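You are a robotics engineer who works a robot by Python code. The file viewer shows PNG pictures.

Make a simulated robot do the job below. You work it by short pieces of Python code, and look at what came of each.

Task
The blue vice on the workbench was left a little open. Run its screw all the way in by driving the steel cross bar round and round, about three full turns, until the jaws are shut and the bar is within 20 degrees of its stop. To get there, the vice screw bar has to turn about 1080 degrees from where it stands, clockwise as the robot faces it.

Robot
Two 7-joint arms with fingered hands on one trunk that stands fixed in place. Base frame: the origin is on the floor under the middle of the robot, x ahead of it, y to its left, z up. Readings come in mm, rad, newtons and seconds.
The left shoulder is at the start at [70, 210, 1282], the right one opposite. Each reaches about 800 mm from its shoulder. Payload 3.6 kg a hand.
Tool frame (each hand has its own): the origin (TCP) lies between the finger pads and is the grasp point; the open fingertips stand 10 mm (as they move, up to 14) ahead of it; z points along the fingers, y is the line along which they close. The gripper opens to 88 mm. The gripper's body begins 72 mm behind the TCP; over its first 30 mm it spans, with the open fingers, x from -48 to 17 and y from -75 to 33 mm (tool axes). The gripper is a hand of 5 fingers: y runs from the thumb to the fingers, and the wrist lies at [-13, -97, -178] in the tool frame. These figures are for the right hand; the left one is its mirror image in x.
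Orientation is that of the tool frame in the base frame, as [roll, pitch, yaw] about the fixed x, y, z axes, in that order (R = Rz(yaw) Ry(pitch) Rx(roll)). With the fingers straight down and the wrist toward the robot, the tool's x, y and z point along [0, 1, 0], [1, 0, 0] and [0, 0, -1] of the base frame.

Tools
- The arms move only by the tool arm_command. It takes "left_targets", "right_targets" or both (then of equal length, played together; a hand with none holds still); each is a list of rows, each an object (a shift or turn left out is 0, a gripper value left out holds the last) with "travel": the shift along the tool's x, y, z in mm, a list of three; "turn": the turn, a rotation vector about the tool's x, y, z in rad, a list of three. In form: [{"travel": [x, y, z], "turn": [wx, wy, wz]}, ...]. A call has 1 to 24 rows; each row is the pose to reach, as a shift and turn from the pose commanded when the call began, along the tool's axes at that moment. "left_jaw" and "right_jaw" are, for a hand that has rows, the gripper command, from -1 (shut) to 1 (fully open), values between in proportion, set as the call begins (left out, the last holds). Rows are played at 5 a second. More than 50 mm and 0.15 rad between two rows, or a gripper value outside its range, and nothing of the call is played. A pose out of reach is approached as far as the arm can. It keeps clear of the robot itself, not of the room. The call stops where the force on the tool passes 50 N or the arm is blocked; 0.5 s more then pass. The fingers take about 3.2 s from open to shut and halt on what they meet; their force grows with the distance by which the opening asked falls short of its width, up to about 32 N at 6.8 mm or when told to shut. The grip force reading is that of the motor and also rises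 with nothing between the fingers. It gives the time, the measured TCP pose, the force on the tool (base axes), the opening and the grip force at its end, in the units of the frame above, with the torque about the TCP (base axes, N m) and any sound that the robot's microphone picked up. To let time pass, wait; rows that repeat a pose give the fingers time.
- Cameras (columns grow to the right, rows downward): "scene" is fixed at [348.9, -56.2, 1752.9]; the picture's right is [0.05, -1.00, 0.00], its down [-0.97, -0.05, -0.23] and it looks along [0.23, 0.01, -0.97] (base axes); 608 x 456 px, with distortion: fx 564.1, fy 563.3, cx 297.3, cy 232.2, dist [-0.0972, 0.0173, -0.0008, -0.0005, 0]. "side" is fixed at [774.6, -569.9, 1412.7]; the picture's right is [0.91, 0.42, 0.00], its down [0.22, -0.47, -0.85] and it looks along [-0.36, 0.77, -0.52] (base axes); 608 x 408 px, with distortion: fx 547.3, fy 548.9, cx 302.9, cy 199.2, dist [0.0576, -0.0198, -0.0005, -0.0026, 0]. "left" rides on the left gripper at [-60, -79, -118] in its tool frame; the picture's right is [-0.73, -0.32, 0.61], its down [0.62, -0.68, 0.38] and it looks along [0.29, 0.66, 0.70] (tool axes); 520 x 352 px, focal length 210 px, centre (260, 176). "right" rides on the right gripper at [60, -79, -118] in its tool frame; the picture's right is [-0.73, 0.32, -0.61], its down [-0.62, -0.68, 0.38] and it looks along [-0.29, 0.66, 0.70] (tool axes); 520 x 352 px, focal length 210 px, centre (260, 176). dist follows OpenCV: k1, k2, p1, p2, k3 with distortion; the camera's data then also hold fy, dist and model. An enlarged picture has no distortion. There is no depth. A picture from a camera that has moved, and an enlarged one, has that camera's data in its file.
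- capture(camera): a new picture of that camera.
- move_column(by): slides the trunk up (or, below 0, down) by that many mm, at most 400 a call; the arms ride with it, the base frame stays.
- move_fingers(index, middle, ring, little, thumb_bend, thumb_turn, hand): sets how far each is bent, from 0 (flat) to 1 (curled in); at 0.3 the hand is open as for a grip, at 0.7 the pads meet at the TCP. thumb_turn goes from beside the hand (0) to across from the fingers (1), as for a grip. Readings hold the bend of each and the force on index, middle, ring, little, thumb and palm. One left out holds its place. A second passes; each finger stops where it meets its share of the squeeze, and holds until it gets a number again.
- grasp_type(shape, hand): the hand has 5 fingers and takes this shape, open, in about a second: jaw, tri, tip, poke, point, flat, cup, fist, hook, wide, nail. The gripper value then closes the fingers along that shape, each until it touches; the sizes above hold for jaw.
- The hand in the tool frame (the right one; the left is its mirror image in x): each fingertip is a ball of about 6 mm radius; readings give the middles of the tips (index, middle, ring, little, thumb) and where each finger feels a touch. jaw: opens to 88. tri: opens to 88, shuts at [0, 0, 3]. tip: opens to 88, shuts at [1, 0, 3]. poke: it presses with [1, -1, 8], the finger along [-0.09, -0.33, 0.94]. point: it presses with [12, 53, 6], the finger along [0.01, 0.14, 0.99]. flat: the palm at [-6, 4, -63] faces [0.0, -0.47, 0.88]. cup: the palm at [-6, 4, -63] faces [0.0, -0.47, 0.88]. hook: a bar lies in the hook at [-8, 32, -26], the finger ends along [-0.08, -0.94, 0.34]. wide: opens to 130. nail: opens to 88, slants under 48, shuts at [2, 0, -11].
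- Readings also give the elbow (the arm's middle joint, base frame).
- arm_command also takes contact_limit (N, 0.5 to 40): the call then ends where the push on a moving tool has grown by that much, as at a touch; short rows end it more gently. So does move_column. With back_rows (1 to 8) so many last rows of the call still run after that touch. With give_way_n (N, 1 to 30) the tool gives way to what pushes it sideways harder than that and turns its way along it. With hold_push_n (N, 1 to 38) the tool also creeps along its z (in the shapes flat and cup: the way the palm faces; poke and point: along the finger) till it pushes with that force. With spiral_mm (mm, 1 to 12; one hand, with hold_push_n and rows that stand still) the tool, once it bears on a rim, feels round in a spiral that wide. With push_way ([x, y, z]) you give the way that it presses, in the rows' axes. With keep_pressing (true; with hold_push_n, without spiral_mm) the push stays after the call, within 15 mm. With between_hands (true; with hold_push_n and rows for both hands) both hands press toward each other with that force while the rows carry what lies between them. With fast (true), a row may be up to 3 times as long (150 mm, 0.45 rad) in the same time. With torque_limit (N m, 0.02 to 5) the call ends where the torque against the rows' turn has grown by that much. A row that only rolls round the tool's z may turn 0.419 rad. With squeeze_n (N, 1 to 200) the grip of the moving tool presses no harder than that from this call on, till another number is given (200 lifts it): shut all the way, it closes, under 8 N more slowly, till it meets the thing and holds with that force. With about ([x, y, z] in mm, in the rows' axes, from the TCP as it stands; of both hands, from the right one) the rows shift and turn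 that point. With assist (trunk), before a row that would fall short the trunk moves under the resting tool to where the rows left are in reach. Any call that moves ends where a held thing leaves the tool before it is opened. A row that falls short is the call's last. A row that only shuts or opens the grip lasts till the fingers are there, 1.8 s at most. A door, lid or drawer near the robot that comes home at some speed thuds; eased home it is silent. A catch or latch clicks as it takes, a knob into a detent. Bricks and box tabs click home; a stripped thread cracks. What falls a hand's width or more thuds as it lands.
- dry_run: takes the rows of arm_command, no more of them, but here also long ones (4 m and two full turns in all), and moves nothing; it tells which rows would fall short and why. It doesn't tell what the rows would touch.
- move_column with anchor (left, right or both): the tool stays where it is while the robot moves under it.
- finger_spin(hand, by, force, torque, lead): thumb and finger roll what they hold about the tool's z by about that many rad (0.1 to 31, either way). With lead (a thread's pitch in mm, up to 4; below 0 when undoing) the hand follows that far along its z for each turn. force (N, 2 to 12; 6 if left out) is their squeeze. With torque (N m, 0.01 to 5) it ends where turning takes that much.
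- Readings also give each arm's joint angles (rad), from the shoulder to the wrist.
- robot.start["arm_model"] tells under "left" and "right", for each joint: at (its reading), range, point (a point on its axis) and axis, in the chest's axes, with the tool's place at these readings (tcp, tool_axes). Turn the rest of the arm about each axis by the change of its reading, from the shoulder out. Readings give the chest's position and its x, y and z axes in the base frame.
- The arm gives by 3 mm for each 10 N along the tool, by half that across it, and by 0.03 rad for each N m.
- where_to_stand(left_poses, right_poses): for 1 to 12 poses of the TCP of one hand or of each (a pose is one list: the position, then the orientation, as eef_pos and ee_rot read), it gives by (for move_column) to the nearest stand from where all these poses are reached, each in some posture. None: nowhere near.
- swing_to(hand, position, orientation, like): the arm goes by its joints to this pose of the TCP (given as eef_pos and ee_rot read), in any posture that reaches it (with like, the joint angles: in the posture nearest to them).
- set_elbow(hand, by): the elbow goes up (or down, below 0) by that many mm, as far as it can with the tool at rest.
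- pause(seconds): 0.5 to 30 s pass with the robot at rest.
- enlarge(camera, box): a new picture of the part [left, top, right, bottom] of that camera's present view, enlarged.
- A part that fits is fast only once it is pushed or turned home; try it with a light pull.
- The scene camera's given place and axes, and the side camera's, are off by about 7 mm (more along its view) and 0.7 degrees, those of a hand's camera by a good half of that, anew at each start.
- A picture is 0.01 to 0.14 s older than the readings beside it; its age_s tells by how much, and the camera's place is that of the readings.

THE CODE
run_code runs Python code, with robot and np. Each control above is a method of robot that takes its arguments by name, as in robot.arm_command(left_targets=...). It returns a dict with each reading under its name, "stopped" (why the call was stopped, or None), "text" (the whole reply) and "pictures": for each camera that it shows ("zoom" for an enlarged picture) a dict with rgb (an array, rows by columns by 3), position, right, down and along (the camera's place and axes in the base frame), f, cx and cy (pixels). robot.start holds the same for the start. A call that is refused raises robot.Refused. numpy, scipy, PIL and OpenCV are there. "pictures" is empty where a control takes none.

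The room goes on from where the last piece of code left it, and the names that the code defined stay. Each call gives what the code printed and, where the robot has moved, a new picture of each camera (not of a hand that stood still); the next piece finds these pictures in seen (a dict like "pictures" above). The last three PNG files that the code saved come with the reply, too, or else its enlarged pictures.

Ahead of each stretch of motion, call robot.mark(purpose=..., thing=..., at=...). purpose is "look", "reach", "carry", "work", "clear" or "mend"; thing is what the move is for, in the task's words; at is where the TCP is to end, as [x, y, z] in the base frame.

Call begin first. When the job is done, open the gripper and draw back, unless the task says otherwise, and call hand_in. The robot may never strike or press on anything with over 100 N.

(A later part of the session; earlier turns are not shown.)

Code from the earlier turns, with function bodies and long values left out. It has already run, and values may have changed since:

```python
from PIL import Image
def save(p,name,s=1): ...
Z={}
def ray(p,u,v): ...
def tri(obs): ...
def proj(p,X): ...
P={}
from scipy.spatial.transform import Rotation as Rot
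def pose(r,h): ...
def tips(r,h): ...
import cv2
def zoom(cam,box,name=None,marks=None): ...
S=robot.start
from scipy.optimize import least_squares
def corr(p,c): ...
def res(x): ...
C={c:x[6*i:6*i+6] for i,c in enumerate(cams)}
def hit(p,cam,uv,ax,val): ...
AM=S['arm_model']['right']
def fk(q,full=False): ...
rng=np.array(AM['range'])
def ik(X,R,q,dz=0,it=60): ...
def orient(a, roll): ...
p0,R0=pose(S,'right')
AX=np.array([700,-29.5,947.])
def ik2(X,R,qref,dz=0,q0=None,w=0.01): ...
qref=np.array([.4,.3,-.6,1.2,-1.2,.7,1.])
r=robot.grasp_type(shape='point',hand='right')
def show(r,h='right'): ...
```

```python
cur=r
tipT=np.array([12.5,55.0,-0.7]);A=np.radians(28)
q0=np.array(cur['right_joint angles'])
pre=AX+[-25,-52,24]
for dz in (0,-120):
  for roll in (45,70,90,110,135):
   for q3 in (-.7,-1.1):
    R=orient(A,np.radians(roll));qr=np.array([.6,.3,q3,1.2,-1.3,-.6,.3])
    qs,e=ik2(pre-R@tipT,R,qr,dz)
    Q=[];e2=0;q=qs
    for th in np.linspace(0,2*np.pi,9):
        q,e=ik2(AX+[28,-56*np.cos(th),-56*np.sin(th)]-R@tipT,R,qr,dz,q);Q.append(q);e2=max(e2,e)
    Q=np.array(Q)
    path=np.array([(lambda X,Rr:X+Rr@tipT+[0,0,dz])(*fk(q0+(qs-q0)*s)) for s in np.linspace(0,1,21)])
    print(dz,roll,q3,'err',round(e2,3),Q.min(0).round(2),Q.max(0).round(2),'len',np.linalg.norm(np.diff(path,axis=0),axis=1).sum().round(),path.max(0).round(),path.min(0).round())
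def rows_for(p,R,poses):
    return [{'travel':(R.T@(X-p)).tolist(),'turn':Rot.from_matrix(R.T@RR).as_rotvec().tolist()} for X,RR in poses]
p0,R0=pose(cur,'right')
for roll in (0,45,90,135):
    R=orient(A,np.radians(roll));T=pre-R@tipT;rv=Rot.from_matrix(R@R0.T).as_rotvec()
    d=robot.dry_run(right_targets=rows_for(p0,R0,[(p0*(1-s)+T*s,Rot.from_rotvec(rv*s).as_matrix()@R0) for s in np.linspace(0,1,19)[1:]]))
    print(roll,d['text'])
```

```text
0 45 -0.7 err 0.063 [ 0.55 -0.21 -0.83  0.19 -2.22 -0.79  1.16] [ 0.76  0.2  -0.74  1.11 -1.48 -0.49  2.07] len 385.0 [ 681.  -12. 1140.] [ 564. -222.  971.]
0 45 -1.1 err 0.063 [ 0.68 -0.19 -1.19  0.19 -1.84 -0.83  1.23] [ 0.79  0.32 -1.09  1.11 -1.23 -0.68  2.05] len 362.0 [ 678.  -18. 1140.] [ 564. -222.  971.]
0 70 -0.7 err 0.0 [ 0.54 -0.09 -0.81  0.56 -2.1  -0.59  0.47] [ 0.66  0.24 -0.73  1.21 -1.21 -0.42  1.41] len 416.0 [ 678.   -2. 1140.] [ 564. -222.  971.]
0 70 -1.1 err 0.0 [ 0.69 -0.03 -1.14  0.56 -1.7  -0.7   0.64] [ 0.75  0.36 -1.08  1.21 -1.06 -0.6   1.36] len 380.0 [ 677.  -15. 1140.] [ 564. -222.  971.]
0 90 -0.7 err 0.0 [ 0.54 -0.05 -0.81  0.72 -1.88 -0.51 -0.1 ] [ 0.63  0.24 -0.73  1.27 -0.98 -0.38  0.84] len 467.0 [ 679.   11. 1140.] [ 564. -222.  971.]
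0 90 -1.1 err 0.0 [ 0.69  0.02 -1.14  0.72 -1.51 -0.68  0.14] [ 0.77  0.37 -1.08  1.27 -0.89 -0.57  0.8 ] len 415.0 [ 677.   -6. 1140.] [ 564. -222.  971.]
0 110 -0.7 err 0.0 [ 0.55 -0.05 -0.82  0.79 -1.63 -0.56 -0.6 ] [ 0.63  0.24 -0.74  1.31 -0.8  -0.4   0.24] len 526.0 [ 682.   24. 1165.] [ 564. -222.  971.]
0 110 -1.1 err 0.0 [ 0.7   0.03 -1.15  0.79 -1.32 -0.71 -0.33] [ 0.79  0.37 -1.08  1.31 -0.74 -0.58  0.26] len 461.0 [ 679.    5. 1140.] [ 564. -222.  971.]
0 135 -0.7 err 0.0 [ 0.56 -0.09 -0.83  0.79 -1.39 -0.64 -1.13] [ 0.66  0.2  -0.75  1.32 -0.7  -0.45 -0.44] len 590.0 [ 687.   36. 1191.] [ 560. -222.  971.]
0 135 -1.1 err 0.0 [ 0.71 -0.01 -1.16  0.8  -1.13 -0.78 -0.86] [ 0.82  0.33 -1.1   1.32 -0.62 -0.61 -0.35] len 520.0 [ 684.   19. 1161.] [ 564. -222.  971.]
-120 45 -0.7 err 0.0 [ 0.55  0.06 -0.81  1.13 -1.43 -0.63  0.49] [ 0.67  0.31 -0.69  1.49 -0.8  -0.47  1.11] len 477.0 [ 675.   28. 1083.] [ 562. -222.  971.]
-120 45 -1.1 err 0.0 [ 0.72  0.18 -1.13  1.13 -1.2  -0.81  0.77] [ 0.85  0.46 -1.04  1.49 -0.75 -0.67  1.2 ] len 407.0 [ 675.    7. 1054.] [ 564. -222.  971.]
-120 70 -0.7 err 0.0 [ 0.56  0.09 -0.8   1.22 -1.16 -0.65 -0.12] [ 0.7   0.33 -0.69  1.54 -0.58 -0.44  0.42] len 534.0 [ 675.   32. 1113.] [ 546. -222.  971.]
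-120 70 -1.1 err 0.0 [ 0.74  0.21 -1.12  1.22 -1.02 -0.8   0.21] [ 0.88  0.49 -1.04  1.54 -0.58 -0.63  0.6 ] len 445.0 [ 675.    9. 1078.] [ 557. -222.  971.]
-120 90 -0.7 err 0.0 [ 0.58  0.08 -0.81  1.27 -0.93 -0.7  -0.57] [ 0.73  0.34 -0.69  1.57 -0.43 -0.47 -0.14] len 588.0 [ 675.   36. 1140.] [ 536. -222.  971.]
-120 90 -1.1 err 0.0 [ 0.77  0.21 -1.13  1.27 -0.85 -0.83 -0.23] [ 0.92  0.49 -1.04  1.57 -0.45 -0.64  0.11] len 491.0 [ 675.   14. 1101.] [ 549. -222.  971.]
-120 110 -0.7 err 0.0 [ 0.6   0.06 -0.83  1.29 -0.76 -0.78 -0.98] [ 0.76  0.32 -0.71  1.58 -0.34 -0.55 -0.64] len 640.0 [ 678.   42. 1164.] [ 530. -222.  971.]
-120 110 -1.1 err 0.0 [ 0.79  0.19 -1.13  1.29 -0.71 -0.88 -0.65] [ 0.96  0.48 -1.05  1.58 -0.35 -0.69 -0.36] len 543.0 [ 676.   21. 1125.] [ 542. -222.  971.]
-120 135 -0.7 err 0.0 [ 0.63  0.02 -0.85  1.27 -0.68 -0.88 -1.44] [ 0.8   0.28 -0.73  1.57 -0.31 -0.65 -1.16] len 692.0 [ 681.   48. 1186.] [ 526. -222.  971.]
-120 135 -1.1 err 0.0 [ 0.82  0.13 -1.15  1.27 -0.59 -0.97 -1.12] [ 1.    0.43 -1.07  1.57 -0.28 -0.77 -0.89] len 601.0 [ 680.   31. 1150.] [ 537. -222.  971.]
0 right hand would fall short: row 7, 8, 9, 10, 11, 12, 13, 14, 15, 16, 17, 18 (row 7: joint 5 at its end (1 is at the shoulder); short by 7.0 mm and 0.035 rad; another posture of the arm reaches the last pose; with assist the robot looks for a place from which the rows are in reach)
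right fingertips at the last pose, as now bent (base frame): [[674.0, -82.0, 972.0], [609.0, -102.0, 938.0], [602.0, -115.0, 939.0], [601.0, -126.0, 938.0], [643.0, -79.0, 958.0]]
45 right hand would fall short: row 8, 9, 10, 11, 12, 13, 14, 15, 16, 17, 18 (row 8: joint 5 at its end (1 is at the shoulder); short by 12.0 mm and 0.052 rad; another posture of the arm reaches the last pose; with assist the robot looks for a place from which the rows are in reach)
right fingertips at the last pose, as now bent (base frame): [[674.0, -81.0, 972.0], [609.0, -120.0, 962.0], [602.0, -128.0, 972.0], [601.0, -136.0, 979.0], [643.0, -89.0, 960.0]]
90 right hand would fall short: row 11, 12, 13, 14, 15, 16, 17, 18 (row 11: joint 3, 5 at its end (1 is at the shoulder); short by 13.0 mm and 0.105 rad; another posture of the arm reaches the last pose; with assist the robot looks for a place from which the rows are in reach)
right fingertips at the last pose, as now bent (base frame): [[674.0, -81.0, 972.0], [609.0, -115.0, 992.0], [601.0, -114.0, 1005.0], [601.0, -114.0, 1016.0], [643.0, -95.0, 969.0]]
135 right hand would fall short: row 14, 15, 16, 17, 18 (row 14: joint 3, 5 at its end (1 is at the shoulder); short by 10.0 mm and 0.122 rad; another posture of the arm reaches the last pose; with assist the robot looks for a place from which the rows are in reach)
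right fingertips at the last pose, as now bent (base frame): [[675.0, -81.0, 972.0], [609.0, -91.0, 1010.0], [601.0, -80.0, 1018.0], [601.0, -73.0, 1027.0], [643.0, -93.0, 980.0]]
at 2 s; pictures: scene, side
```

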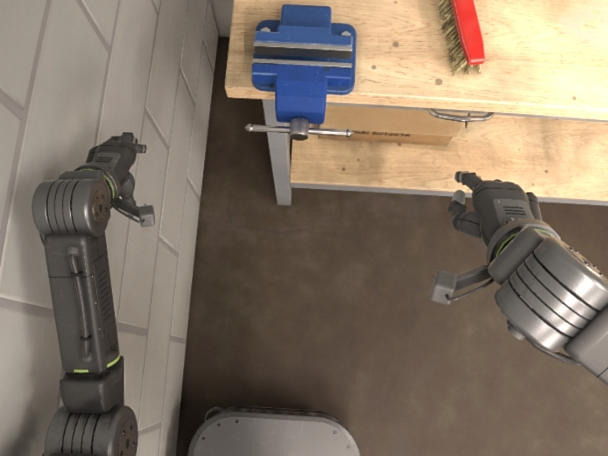

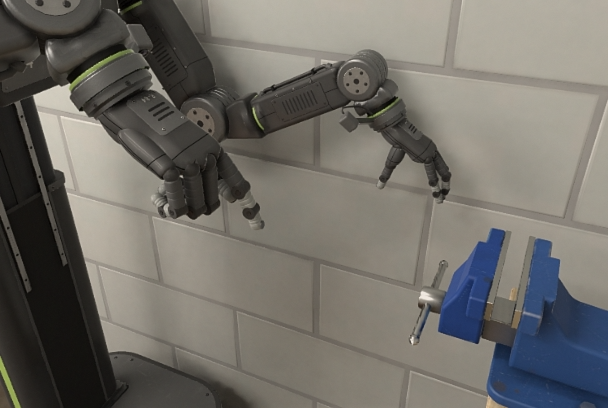

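```python
RW=orient(A,np.radians(82))
pre=AX+[-32,-52,24]
T=pre-RW@tipT
qs,e=ik2(T,RW,np.array([.6,.35,-1.1,1.2,-1.3,-.6,.3]));print(qs,e)
robot.mark(purpose='reach',thing='steel cross bar of the vice',at=T.round().tolist())
r=robot.swing_to(hand='right',position=T.tolist(),orientation=Rot.from_matrix(RW).as_euler('xyz').tolist(),like=qs.tolist())
show(r);print(tips(r,'right'),r['chest position']);cur=r
def zoomc(cam,box,name=None,marks=None):
    p=corr(robot.enlarge(camera=cam,box=box)['pictures']['zoom'],C[cam])
    if name:
        im=np.ascontiguousarray(np.asarray(p['rgb']).astype('uint8')).copy()
        for X in (marks if marks is not None else []):
            u=proj(p,X);cv2.circle(im,(int(round(u[0])),int(round(u[1]))),2,(255,0,0),-1)
        Image.fromarray(im).save(name)
    return p
mk=[tips(r,'right')[0],P['Lknob'],P['Rknob']]
za=zoomc('side',[320,235,500,360],'a.png',mk);zb=zoomc('scene',[235,100,385,210],'b.png',mk)
```

```text
[ 0.562  0.488 -1.056  1.494 -1.049 -0.691  0.386] 5.505959754353011e-06
t 5.1 stopped None
  eef_pos [642.6, -132.0, 976.5]
  ee_rot [2.052, 1.429, 1.561]
  force [0.2, 0.5, 0.0]
  wrist_torque [-0.02, 0.01, -0.04]
  bend [0.29, 1.0, 1.0, 1.0, 0.98, 0.87]
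  finger forces [0.0, 0.1, 0.1, 0.0, 0.0, 0.0]
  fingertips [[11.1, 51.7, 0.2], [-7.7, -5.2, -48.1], [-20.9, -8.0, -52.9], [-30.6, -8.7, -55.6], [14.5, 25.8, -21.8]]
  joint angles [0.529, 0.476, -1.007, 1.504, -1.063, -0.67, 0.36]
  elbow [226.5, -329.5, 1048.8]
[[ 667.164  -85.392  971.975]
 [ 597.718 -115.171  986.618]
 [ 592.147 -117.24   999.648]
 [ 589.422 -117.961 1009.34 ]
 [ 635.557  -97.251  966.804]] [2.9, 0.5, 1283.0]
at 5 s; pictures: scene, right, side, a.png, b.png
```

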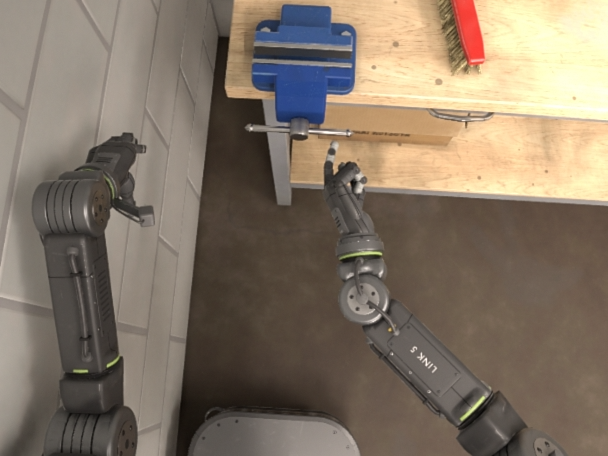

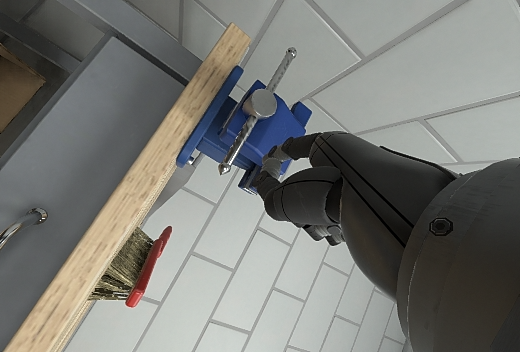

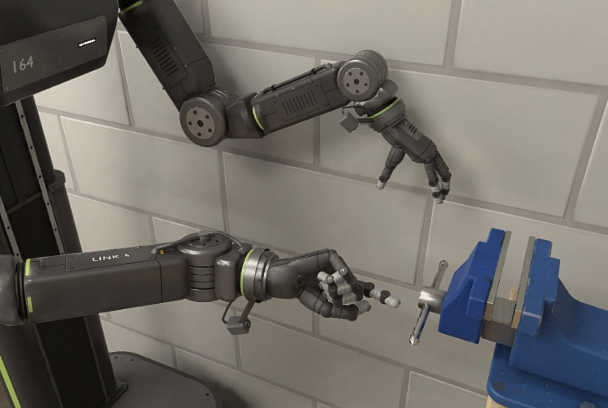

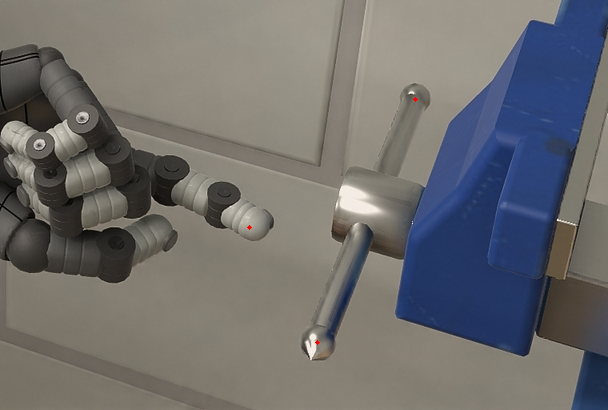

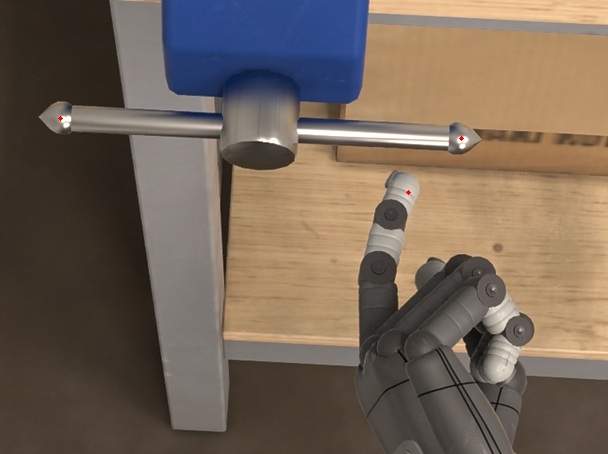

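```python
tipv=tri([(za,255,222),(zb,402,188)]);dip=tri([(za,222,205),(zb,391,217)]);print(tipv,dip)
zr=zoomc('right',[180,30,340,190],'c.png',mk)
print(T,[proj(zr,m) for m in mk])
pc,Rc=pose(cur,'right');print(Rot.from_matrix(Rc@RW.T).as_rotvec())
OFF=(tipv[0]+dip[0])/2-pc   # driving spot on the last finger link, from the TCP
print(OFF)
RAD=55.;PITCH=7.0;LAG=12.
def crank(th,dx=0,rad=None):
    rad=rad or RAD;t=np.radians(th)
    return AX+[PITCH*max(0,th+LAG)/360+dx,-rad*np.cos(t),-rad*np.sin(t)]-OFF
cmd=T.copy()
d=robot.dry_run(right_targets=rows_for(cmd,RW,[(crank(t),RW) for t in np.linspace(700,1075,24)]));print(d['text'])
```

```text
(array([668.261, -83.008, 972.918]), [0.3, 0.3]) (array([655.714, -79.817, 973.985]), [0.4, 0.4])
[ 642.797 -131.655  976.574] [array([276.951, 291.515]), array([327.381,  49.801]), array([183.437, 307.533])]
[ 0.002 -0.001 -0.002]
[19.388 50.587 -3.048]
every row is in reach
right fingertips at the last pose, as now bent (base frame): [[726.0, -88.0, 950.0], [657.0, -119.0, 965.0], [651.0, -120.0, 978.0], [648.0, -121.0, 988.0], [695.0, -100.0, 945.0]]
at 5 s; pictures: scene, side, c.png
```

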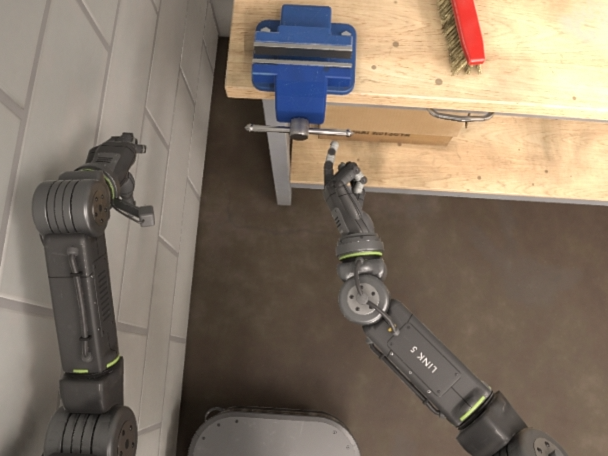

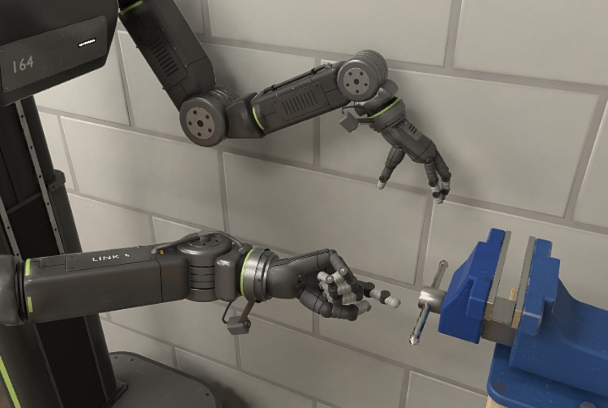

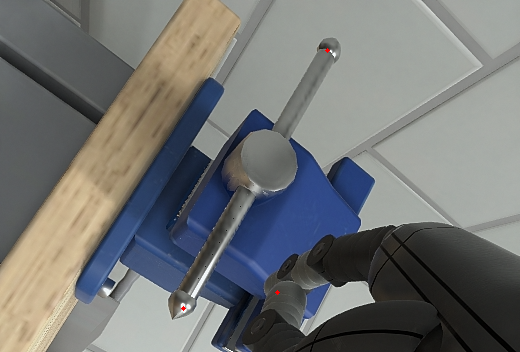

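```python
def go(ps,**kw):
    global cmd,cur
    r=robot.arm_command(right_targets=rows_for(cmd,RW,[(p,RW) for p in ps]),**kw)
    cur=r
    cmd=np.array(ps[-1]) if not r['stopped'] else np.array(r['right_eef_pos'])
    show(r);print('cmd',ps[-1]);return r
def look():
    global za,zb
    mk=[tips(cur,'right')[0]]
    za=zoomc('side',[370,220,570,365],'a.png',mk);zb=zoomc('scene',[225,30,385,180],'b.png',mk)
ps=[crank(-26,-24),crank(-25,-10),crank(-23,-1)]+[crank(t,1) for t in np.linspace(-18,78,17)]
robot.mark(purpose='work',thing='steel cross bar of the vice',at=ps[-1].round().tolist())
r=go(ps,contact_limit=25);look()
```

```text
t 11.2 stopped None
  eef_pos [685.2, -90.6, 898.9]
  ee_rot [2.039, 1.428, 1.55]
  force [-1.3, -1.7, 0.8]
  wrist_torque [0.0, -0.03, 0.06]
  bend [0.28, 1.0, 1.0, 1.0, 0.98, 0.87]
  finger forces [2.2, 0.0, 0.0, 0.0, 0.0, 0.0]
  fingertips [[12.4, 53.8, 0.0], [-7.7, -5.2, -48.1], [-20.9, -8.0, -52.9], [-30.6, -8.7, -55.6], [14.5, 25.8, -21.8]]
  joint angles [0.639, 0.178, -1.1, 0.887, -1.51, -0.653, 0.878]
  elbow [262.0, -241.4, 1044.2]
cmd [683.362 -91.522 896.25 ]
at 11 s; pictures: scene, right, side, a.png, b.png
```

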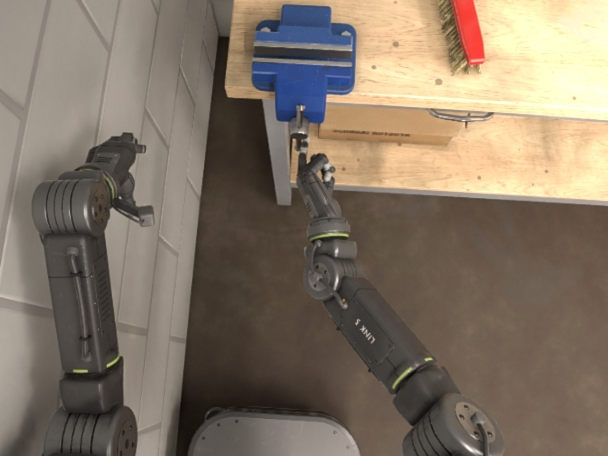

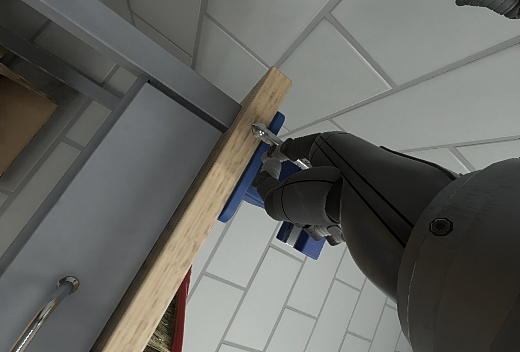

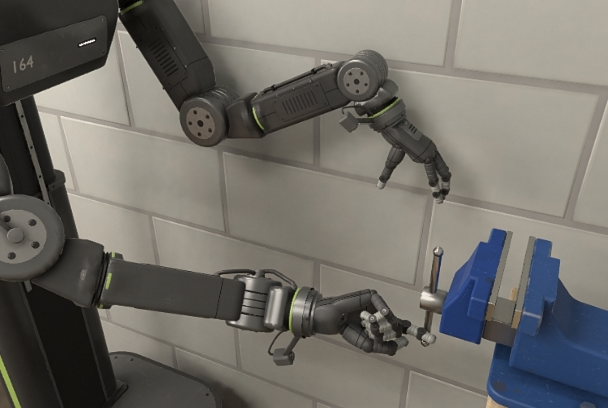

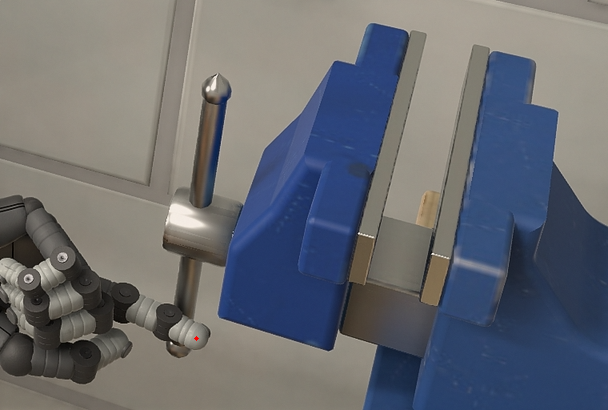

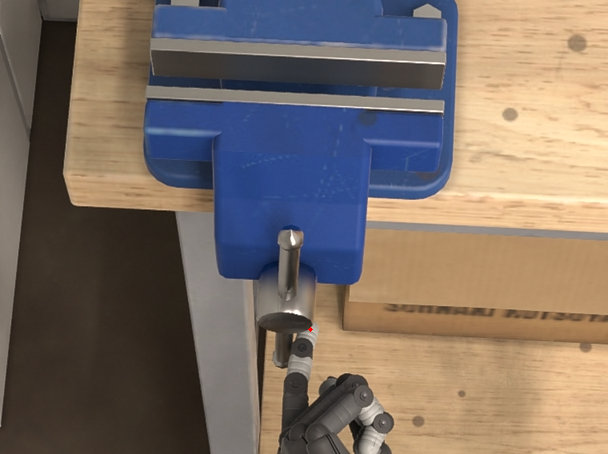

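```python
def hitc(p,uv,ax,val):
    o,d=ray(p,*uv);return o+d*(val-o[ax])/d[ax]
print(tri([(za,216,89),(zb,290,239)]))
print(hitc(za,(374,237),1,-100.8),hitc(za,(429,254),1,-100.8),hitc(za,(218,315),1,-65))
zv=zoomc('side',[395,250,510,355],'a.png')
```

```text
(array([ 701.065,  -31.27 , 1021.921]), [0.3, 0.3])
[ 774.036 -100.8   1025.448] [ 793.158 -100.8   1024.572] [720.926 -65.    932.758]
at 11 s; pictures: a.png
```

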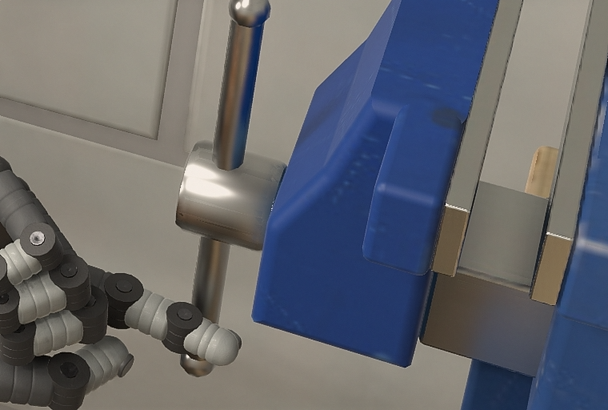

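```python
PITCH=6.7
ps=[crank(t,0) for t in 78+15*np.arange(1,25)]
robot.mark(purpose='work',thing='steel cross bar of the vice',at=ps[-1].round().tolist())
r=go(ps);look()
```

```text
t 16.7 stopped None
  eef_pos [688.6, -92.1, 895.2]
  ee_rot [2.039, 1.428, 1.552]
  force [-0.8, -2.0, 0.1]
  wrist_torque [0.02, -0.02, 0.03]
  bend [0.29, 1.0, 1.0, 1.0, 0.98, 0.87]
  finger forces [2.4, 0.0, 0.1, 0.0, 0.1, 0.1]
  fingertips [[13.8, 52.1, 0.6], [-7.7, -5.2, -48.1], [-20.9, -8.0, -52.9], [-30.6, -8.7, -55.6], [14.5, 25.8, -21.8]]
  joint angles [0.623, 0.15, -1.023, 0.846, -1.609, -0.613, 0.916]
  elbow [262.0, -229.4, 1044.8]
cmd [688.987 -91.522 896.25 ]
at 17 s; pictures: scene, right, side, a.png, b.png
```

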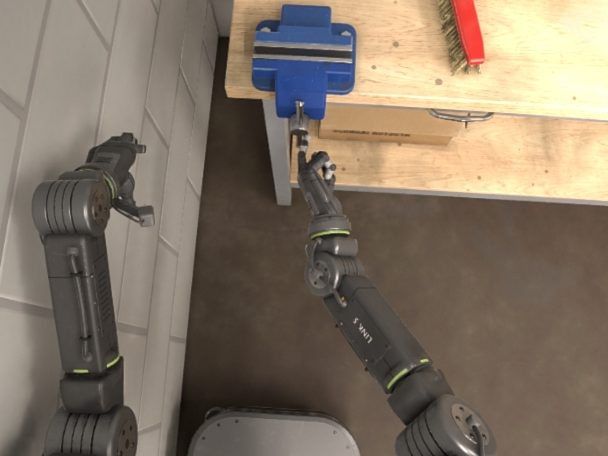

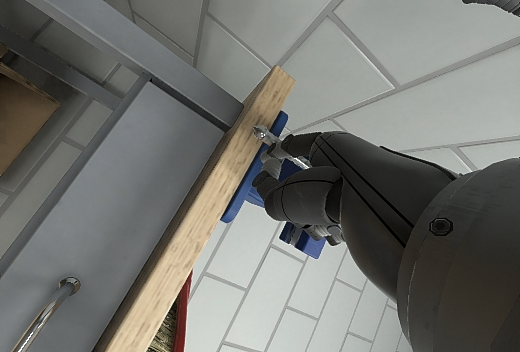

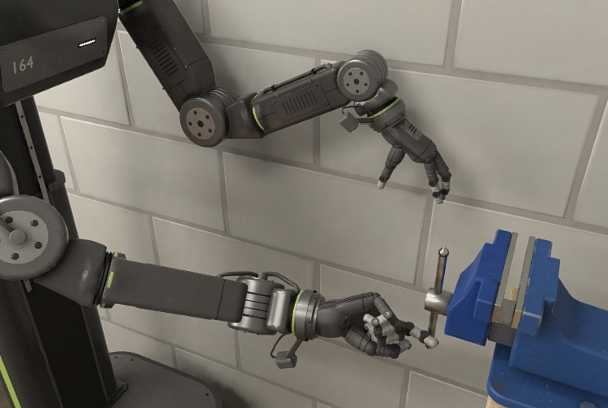

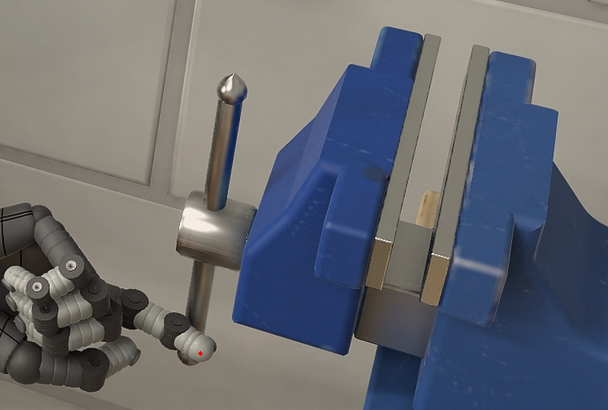

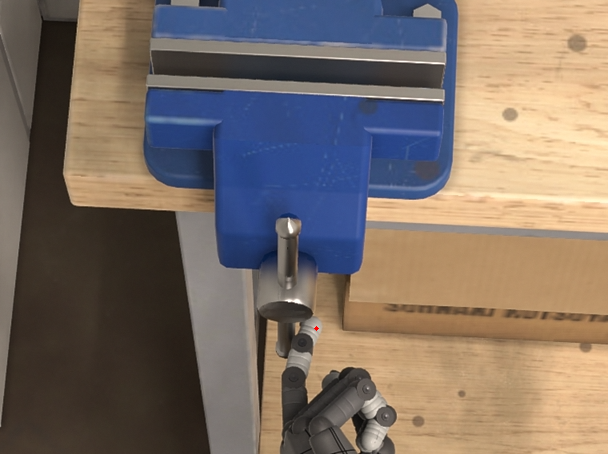

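```python
print('knob',tri([(za,232,89),(zb,289,227)]))
print('jaws',hitc(za,(391,241),1,-100.8),hitc(za,(429,254),1,-100.8),'face',hitc(za,(233,320),1,-65))
print('tip',tri([(za,202,349),(zb,311,328)]),'dip',tri([(za,175,326),(zb,302,345)]),tips(cur,'right'))
print(cur['text'])
zv=zoomc('side',[370,280,470,370],'a.png');zw=zoomc('scene',[270,115,350,180],'b.png');zr=zoomc('right',[235,105,335,190],'c.png')
```

```text
knob (array([ 707.001,  -30.336, 1022.961]), [0.7, 0.7])
jaws [ 779.896 -100.8   1025.736] [ 793.158 -100.8   1024.572] face [727.28  -65.    932.494]
tip (array([713.697, -41.946, 887.9  ]), [0.3, 0.3]) dip (array([700.516, -37.997, 893.338]), [0.4, 0.4]) [[713.54  -44.845 888.118]
 [643.635 -75.455 905.25 ]
 [638.047 -77.558 918.269]
 [635.307 -78.299 927.954]
 [681.441 -57.369 885.524]]
time: 16.7
left_eef_pos: [606.4, 210.9, 949.9]
left_ee_rot: [-3.139, -0.003, 1.572]
left_force: [0.5, 0.5, 0.2]
left_wrist_torque: [0.02, 0.0, 0.0]
left_opening: 87.4
left_grip_force: 0.0
left_shape: jaw
left_bend: [0.3, 0.3, 0.3, 0.3, 0.3, 0.97]
left_finger forces: [0.0, 0.1, 0.0, 0.0, 0.0, 0.0]
left_fingertips: [[-5.0, 49.5, 2.3], [9.0, 49.8, 2.6], [22.5, 49.4, -0.1], [36.4, 48.4, -16.3], [-0.3, -50.5, 1.2]]
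left_joint angles: [0.475, -0.038, 0.079, 1.576, -0.024, -1.401, -0.08]
left_elbow: [235.0, 202.8, 1025.4]
right_eef_pos: [688.6, -92.1, 895.2]
right_ee_rot: [2.039, 1.428, 1.552]
right_force: [-0.8, -2.0, 0.1]
right_wrist_torque: [0.02, -0.02, 0.03]
right_opening: 0.0
right_grip_force: 0.0
right_shape: point
right_bend: [0.29, 1.0, 1.0, 1.0, 0.98, 0.87]
right_finger forces: [2.4, 0.0, 0.1, 0.0, 0.1, 0.1]
right_fingertips: [[13.8, 52.1, 0.6], [-7.7, -5.2, -48.1], [-20.9, -8.0, -52.9], [-30.6, -8.7, -55.6], [14.5, 25.8, -21.8]]
right_touch: [[13.5, 55.5, -11.3], -, -, -, -]
right_joint angles: [0.623, 0.15, -1.023, 0.846, -1.609, -0.613, 0.916]
right_elbow: [262.0, -229.4, 1044.8]
right joints allow a turn about the tool's z of: [0.349, 0.0]
trunk travel left (down, up): [-818.0, 122.0]
chest position: [3.4, -0.8, 1282.9]
chest axes: [[1.0, 0.0001, -0.0027], [-0.0001, 1.0, 0.0001], [0.0027, -0.0001, 1.0]]
at 17 s; pictures: a.png, b.png, c.png
```

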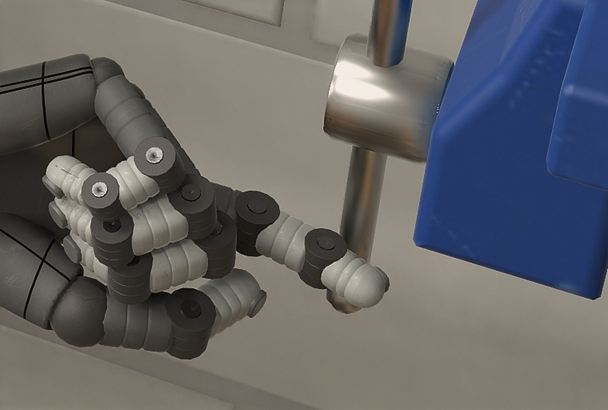

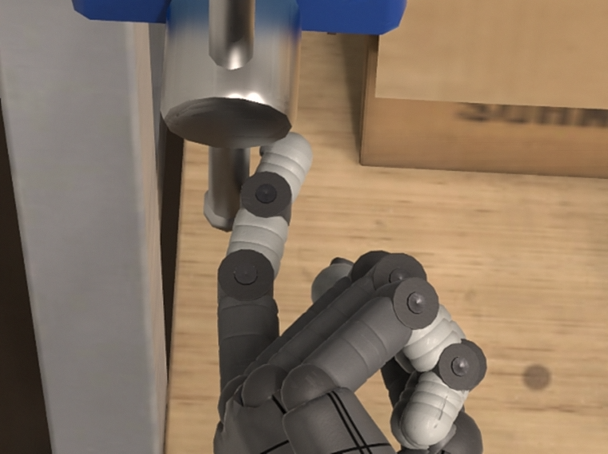

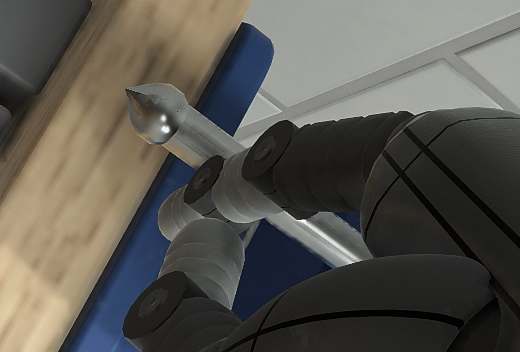

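```python
PITCH=6.0;RAD=53.
ps=[crank(t,2) for t in 438+15*np.arange(1,25)]
robot.mark(purpose='work',thing='steel cross bar of the vice',at=ps[-1].round().tolist())
r=go(ps);print(r['right_touch']);look()
```

```text
t 22.5 stopped None
  eef_pos [695.1, -91.7, 898.3]
  ee_rot [2.039, 1.428, 1.552]
  force [-1.0, -2.0, 1.4]
  wrist_torque [0.02, 0.01, 0.02]
  bend [0.31, 1.0, 1.0, 1.0, 0.98, 0.87]
  finger forces [2.4, 0.0, 0.1, 0.0, 0.0, 0.1]
  fingertips [[13.6, 51.3, 1.6], [-7.7, -5.2, -48.1], [-20.9, -8.0, -52.9], [-30.6, -8.7, -55.6], [14.5, 25.8, -21.8]]
  joint angles [0.611, 0.124, -0.941, 0.831, -1.689, -0.569, 0.927]
  elbow [259.3, -223.1, 1038.4]
cmd [696.112 -91.106 898.207]
[[13.8, 54.5, -10.4], None, None, None, None]
at 23 s; pictures: scene, right, side, a.png, b.png
```

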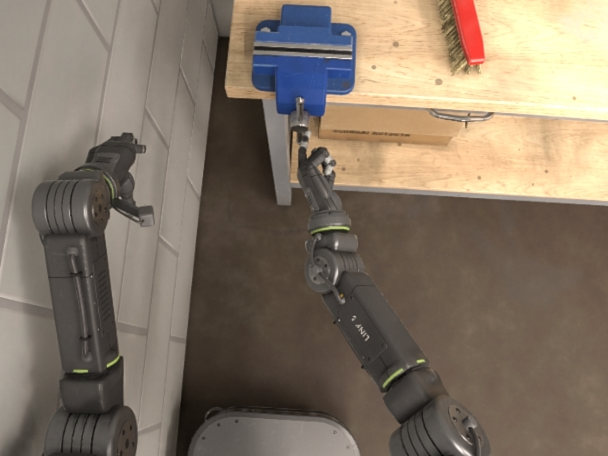

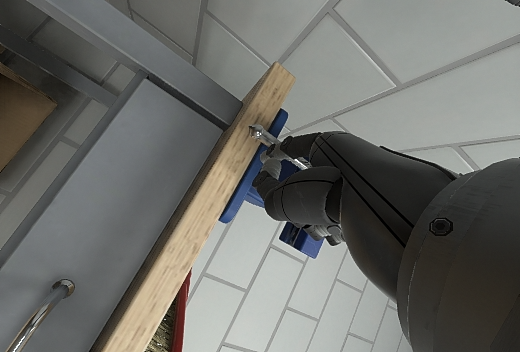

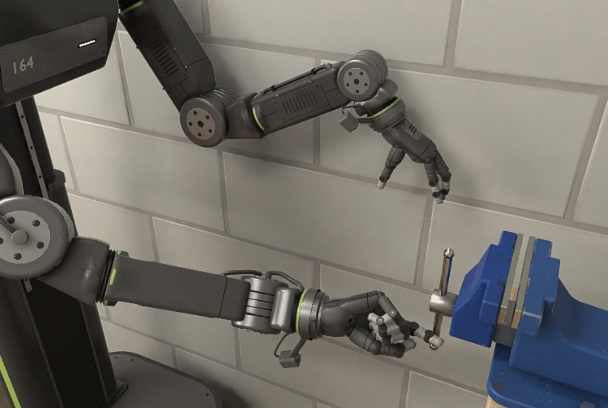

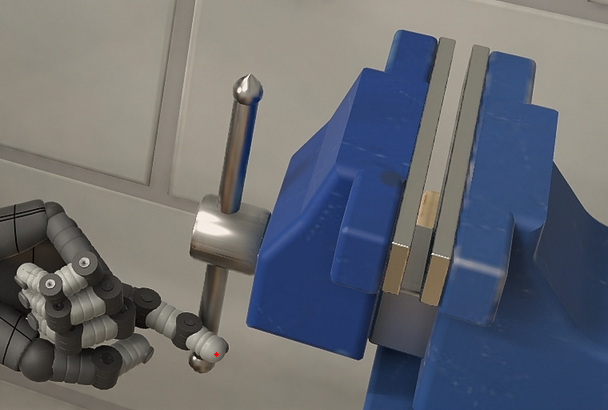

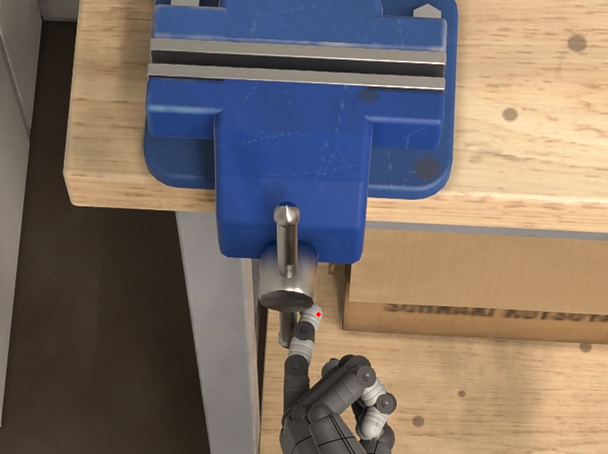

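```python
ps=[crank(t,2) for t in 798+15*np.arange(1,16)]
robot.mark(purpose='work',thing='steel cross bar of the vice',at=crank(1075,2).round().tolist())
r=go(ps);print(r['right_touch'])
if not r['stopped'] and np.linalg.norm(r['right_force'])<6:
    ps=[crank(t,2) for t in 1023+4*np.arange(1,19)]
    r=go(ps,contact_limit=8);print(r['text'])
look()
```

```text
t 27.1 stopped None
  eef_pos [698.9, -108.4, 996.7]
  ee_rot [2.05, 1.427, 1.561]
  force [1.3, 1.2, 1.5]
  wrist_torque [0.09, -0.05, -0.05]
  bend [0.33, 1.0, 1.0, 1.0, 0.98, 0.87]
  finger forces [2.3, 0.0, 0.0, 0.0, 0.0, 0.0]
  fingertips [[9.4, 49.0, 1.6], [-7.7, -5.2, -48.1], [-20.9, -8.0, -52.9], [-30.6, -8.7, -55.6], [14.5, 25.8, -21.8]]
  joint angles [0.506, 0.194, -0.651, 1.285, -1.126, -0.387, 0.126]
  elbow [237.2, -251.5, 1027.4]
cmd [ 699.862 -108.953  994.498]
[[13.3, 44.8, -1.7], None, None, None, None]
t 31.0 stopped stopped in row 16 (right hand): the force on the tool changed by as much as was asked; the commanded pose now lies on the row's line, as far along as the tool got
  eef_pos [699.7, -131.3, 956.7]
  ee_rot [2.018, 1.416, 1.532]
  force [-0.5, 2.2, 8.0]
  wrist_torque [0.39, -0.16, 0.05]
  bend [0.28, 1.0, 1.0, 1.0, 0.98, 0.87]
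  finger forces [7.4, 0.0, 0.0, 0.1, 0.1, 0.0]
  fingertips [[10.6, 52.7, 0.8], [-7.7, -5.2, -48.1], [-20.9, -8.0, -52.9], [-30.6, -8.7, -55.6], [14.5, 25.8, -21.8]]
  joint angles [0.496, 0.208, -0.649, 1.148, -1.531, -0.347, 0.574]
  elbow [236.2, -255.2, 1024.7]
cmd [ 701.062 -131.281  936.331]
time: 31.0
left_eef_pos: [605.5, 210.8, 950.4]
left_ee_rot: [-3.139, -0.003, 1.572]
left_force: [0.2, -0.6, 0.6]
left_wrist_torque: [0.01, 0.02, 0.04]
left_opening: 87.4
left_grip_force: 0.1
left_shape: jaw
left_bend: [0.3, 0.3, 0.3, 0.3, 0.3, 0.97]
left_finger forces: [0.0, 0.0, 0.0, 0.0, 0.0, 0.0]
left_fingertips: [[-5.0, 49.5, 2.3], [9.0, 49.8, 2.6], [22.5, 49.4, -0.1], [36.4, 48.4, -16.3], [-0.3, -50.5, 1.2]]
left_joint angles: [0.476, -0.038, 0.079, 1.573, -0.024, -1.401, -0.08]
left_elbow: [236.8, 201.4, 1021.7]
right_eef_pos: [699.7, -131.3, 956.7]
right_ee_rot: [2.018, 1.416, 1.532]
right_force: [-0.5, 2.2, 8.0]
right_wrist_torque: [0.39, -0.16, 0.05]
right_opening: 0.0
right_grip_force: 0.1
right_shape: point
right_bend: [0.28, 1.0, 1.0, 1.0, 0.98, 0.87]
right_finger forces: [7.4, 0.0, 0.0, 0.1, 0.1, 0.0]
right_fingertips: [[10.6, 52.7, 0.8], [-7.7, -5.2, -48.1], [-20.9, -8.0, -52.9], [-30.6, -8.7, -55.6], [14.5, 25.8, -21.8]]
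right_touch: [[13.9, 49.9, -6.3], -, -, -, -]
right_joint angles: [0.496, 0.208, -0.649, 1.148, -1.531, -0.347, 0.574]
right_elbow: [236.2, -255.2, 1024.7]
right joints allow a turn about the tool's z of: [0.0, 0.0]
trunk travel left (down, up): [-818.0, 122.0]
chest position: [2.1, 0.4, 1281.3]
chest axes: [[1.0, 0.0, -0.0015], [0.0, 1.0, -0.0005], [0.0015, 0.0005, 1.0]]
stopped in row 16 (right hand): the force on the tool changed by as much as was asked; the commanded pose now lies on the row's line, as far along as the tool got
at 31 s; pictures: scene, right, side, a.png, b.png
```

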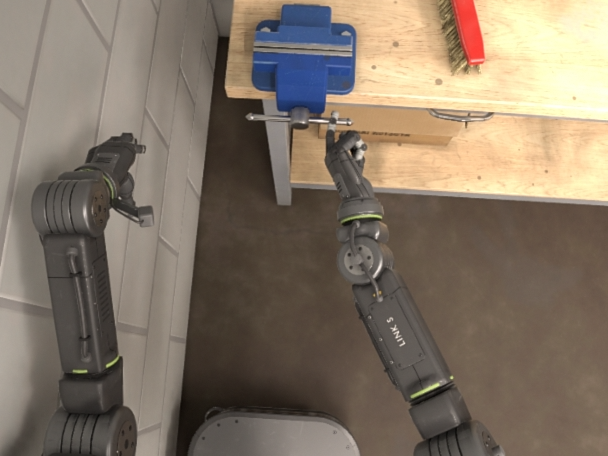

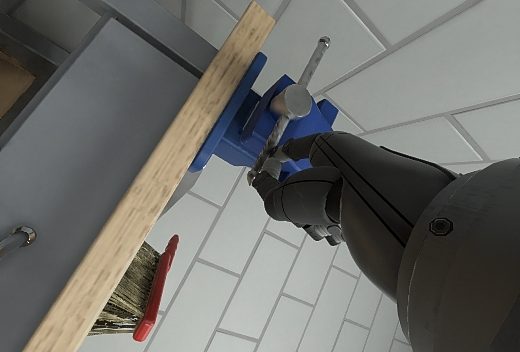

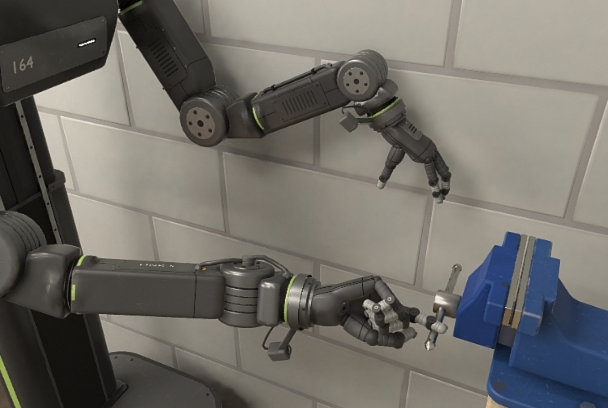

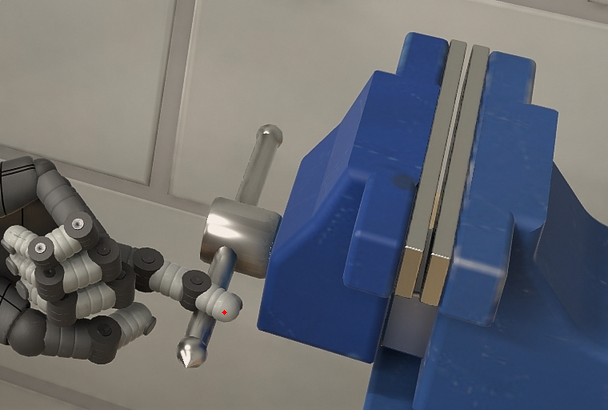

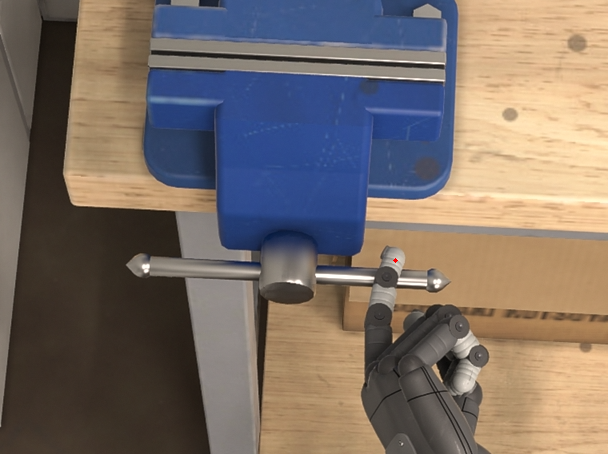

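```python
def barang(L,Rk):
    l=tri([(za,*L[0]),(zb,*L[1])])[0];r_=tri([(za,*Rk[0]),(zb,*Rk[1])])[0]
    return l,r_,np.degrees(np.arctan2(l[2]-r_[2],l[1]-r_[1]))
print(barang([(269,137),(141,266)],[(192,351),(437,281)]))
print('start',np.degrees(np.arctan2(P['Lknob'][2]-P['Rknob'][2],P['Lknob'][1]-P['Rknob'][1])))
zv=zoomc('side',[480,270,560,345],'c.png')
print(hitc(za,(421,249),1,-100.8),hitc(za,(430,254),1,-100.8))
za0=za
```

```text
(array([718.032,  46.8  , 946.097]), array([ 717.555, -105.834,  948.495]), np.float64(-0.9003126976155497))
start -0.9214543092133171
[ 790.199 -100.8   1025.82 ] [ 793.477 -100.8   1024.693]
at 31 s; pictures: c.png
```

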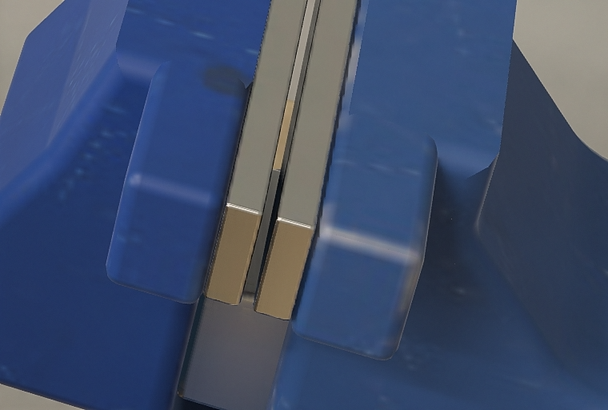

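```python
robot.mark(purpose='work',thing='steel cross bar of the vice',at=(cmd+[0,0,-5]).round().tolist())
r=go([cmd+[0,0,-2.0*i] for i in range(1,8)],contact_limit=8);print(r['right_touch']);look()
print('picture change at far knob',np.abs(za['rgb'][115:160,245:290].astype(float)-za0['rgb'][115:160,245:290]).mean())
g=lambda p:cv2.cvtColor(np.asarray(p['rgb']).astype('uint8'),cv2.COLOR_RGB2GRAY)[105:169,237:301].astype('float32')
print(cv2.phaseCorrelate(g(za0),g(za)))
```

```text
t 32.7 stopped stopped in row 6 (right hand): the force on the tool changed by as much as was asked; the commanded pose now lies on the row's line, as far along as the tool got
  eef_pos [701.3, -132.9, 959.0]
  ee_rot [1.962, 1.406, 1.477]
  force [0.3, 2.5, 10.7]
  wrist_torque [0.56, -0.25, 0.08]
  bend [0.29, 1.0, 1.0, 1.0, 0.98, 0.87]
  finger forces [10.6, 0.0, 0.0, 0.1, 0.0, 0.0]
  fingertips [[13.7, 51.9, -0.2], [-7.7, -5.2, -48.1], [-20.9, -8.0, -52.9], [-30.6, -8.7, -55.6], [14.5, 25.8, -21.8]]
  joint angles [0.503, 0.215, -0.661, 1.141, -1.56, -0.358, 0.623]
  elbow [235.1, -258.2, 1027.1]
cmd [ 699.7 -131.3  942.7]
[[14.6, 50.9, -8.0], None, None, None, None]
picture change at far knob 0.8253497942386832
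((-0.0400134609243068, 0.017764015346234174), 0.9863716997206211)
at 33 s; pictures: scene, right, side, a.png, b.png
```

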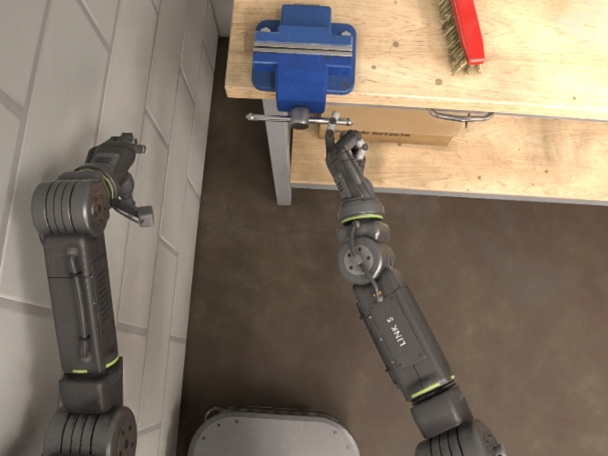

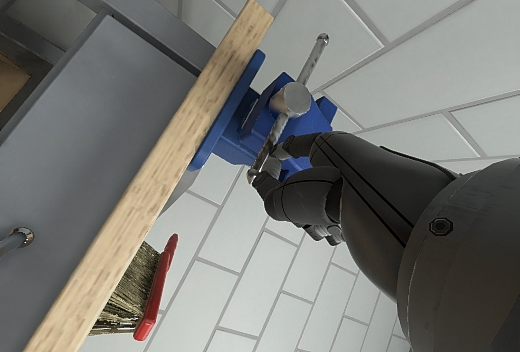

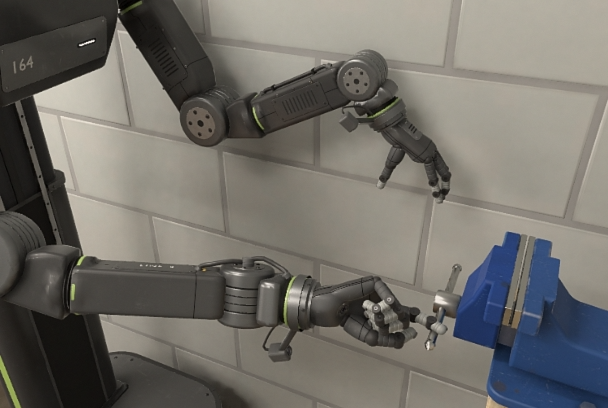

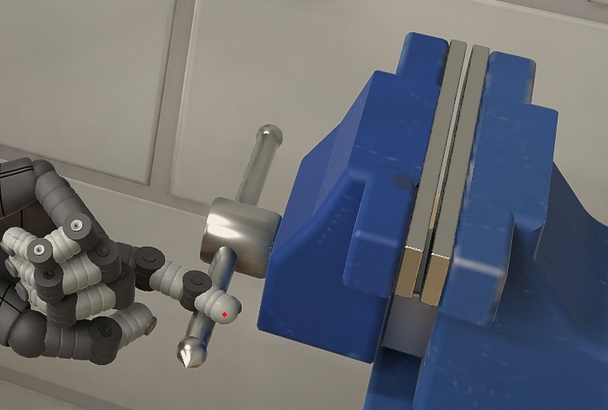

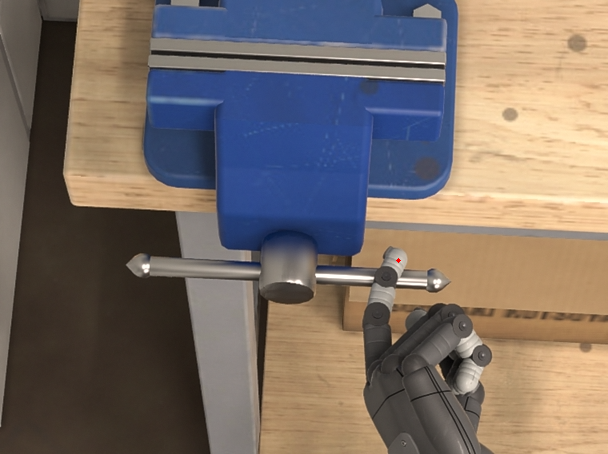

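```python
ps=[cmd+d for d in np.array([[-1,0,8],[-10,0,16],[-35,-3,22],[-70,-12,28],[-105,-25,34],[-125,-35,38]],float)]
robot.mark(purpose='clear',thing='steel cross bar of the vice',at=ps[-1].round().tolist())
r=go(ps)
if not r['stopped']:
    cur=robot.grasp_type(shape='jaw',hand='right');show(cur);print(cur['right_opening'])
look();print(cv2.phaseCorrelate(g(za0),g(za)))
```

```text
t 34.5 stopped None
  eef_pos [575.6, -169.1, 996.1]
  ee_rot [2.072, 1.433, 1.586]
  force [0.2, -0.7, 0.8]
  wrist_torque [-0.01, -0.03, 0.02]
  bend [0.29, 1.0, 1.0, 1.0, 0.98, 0.87]
  finger forces [0.0, 0.0, 0.0, 0.1, 0.1, 0.0]
  fingertips [[11.8, 53.0, -0.6], [-7.7, -5.2, -48.1], [-20.9, -8.0, -52.9], [-30.6, -8.7, -55.6], [14.5, 25.8, -21.8]]
  joint angles [0.131, 0.487, -0.597, 1.843, -0.979, -0.496, -0.007]
  elbow [131.8, -341.1, 1008.5]
cmd [ 576.3 -167.9  997. ]
t 35.4 stopped None
  eef_pos [576.3, -169.1, 995.1]
  ee_rot [2.055, 1.433, 1.569]
  force [0.7, -0.8, 0.2]
  wrist_torque [-0.03, 0.01, 0.02]
  bend [0.3, 0.37, 0.35, 0.41, 0.33, 0.96]
  finger forces [0.0, 0.0, 0.0, 0.0, 0.0, 0.1]
  fingertips [[4.9, 49.9, 2.2], [-7.4, 43.0, 3.3], [-22.9, 44.7, 1.5], [-36.1, 40.0, -12.3], [1.0, -47.6, 1.9]]
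  joint angles [0.127, 0.487, -0.593, 1.841, -0.986, -0.494, -0.003]
  elbow [129.6, -337.9, 1010.7]
79.0
((-0.08021177546002889, -0.06556564251982877), 0.946227133506909)
at 36 s; pictures: scene, right, side, a.png, b.png
```

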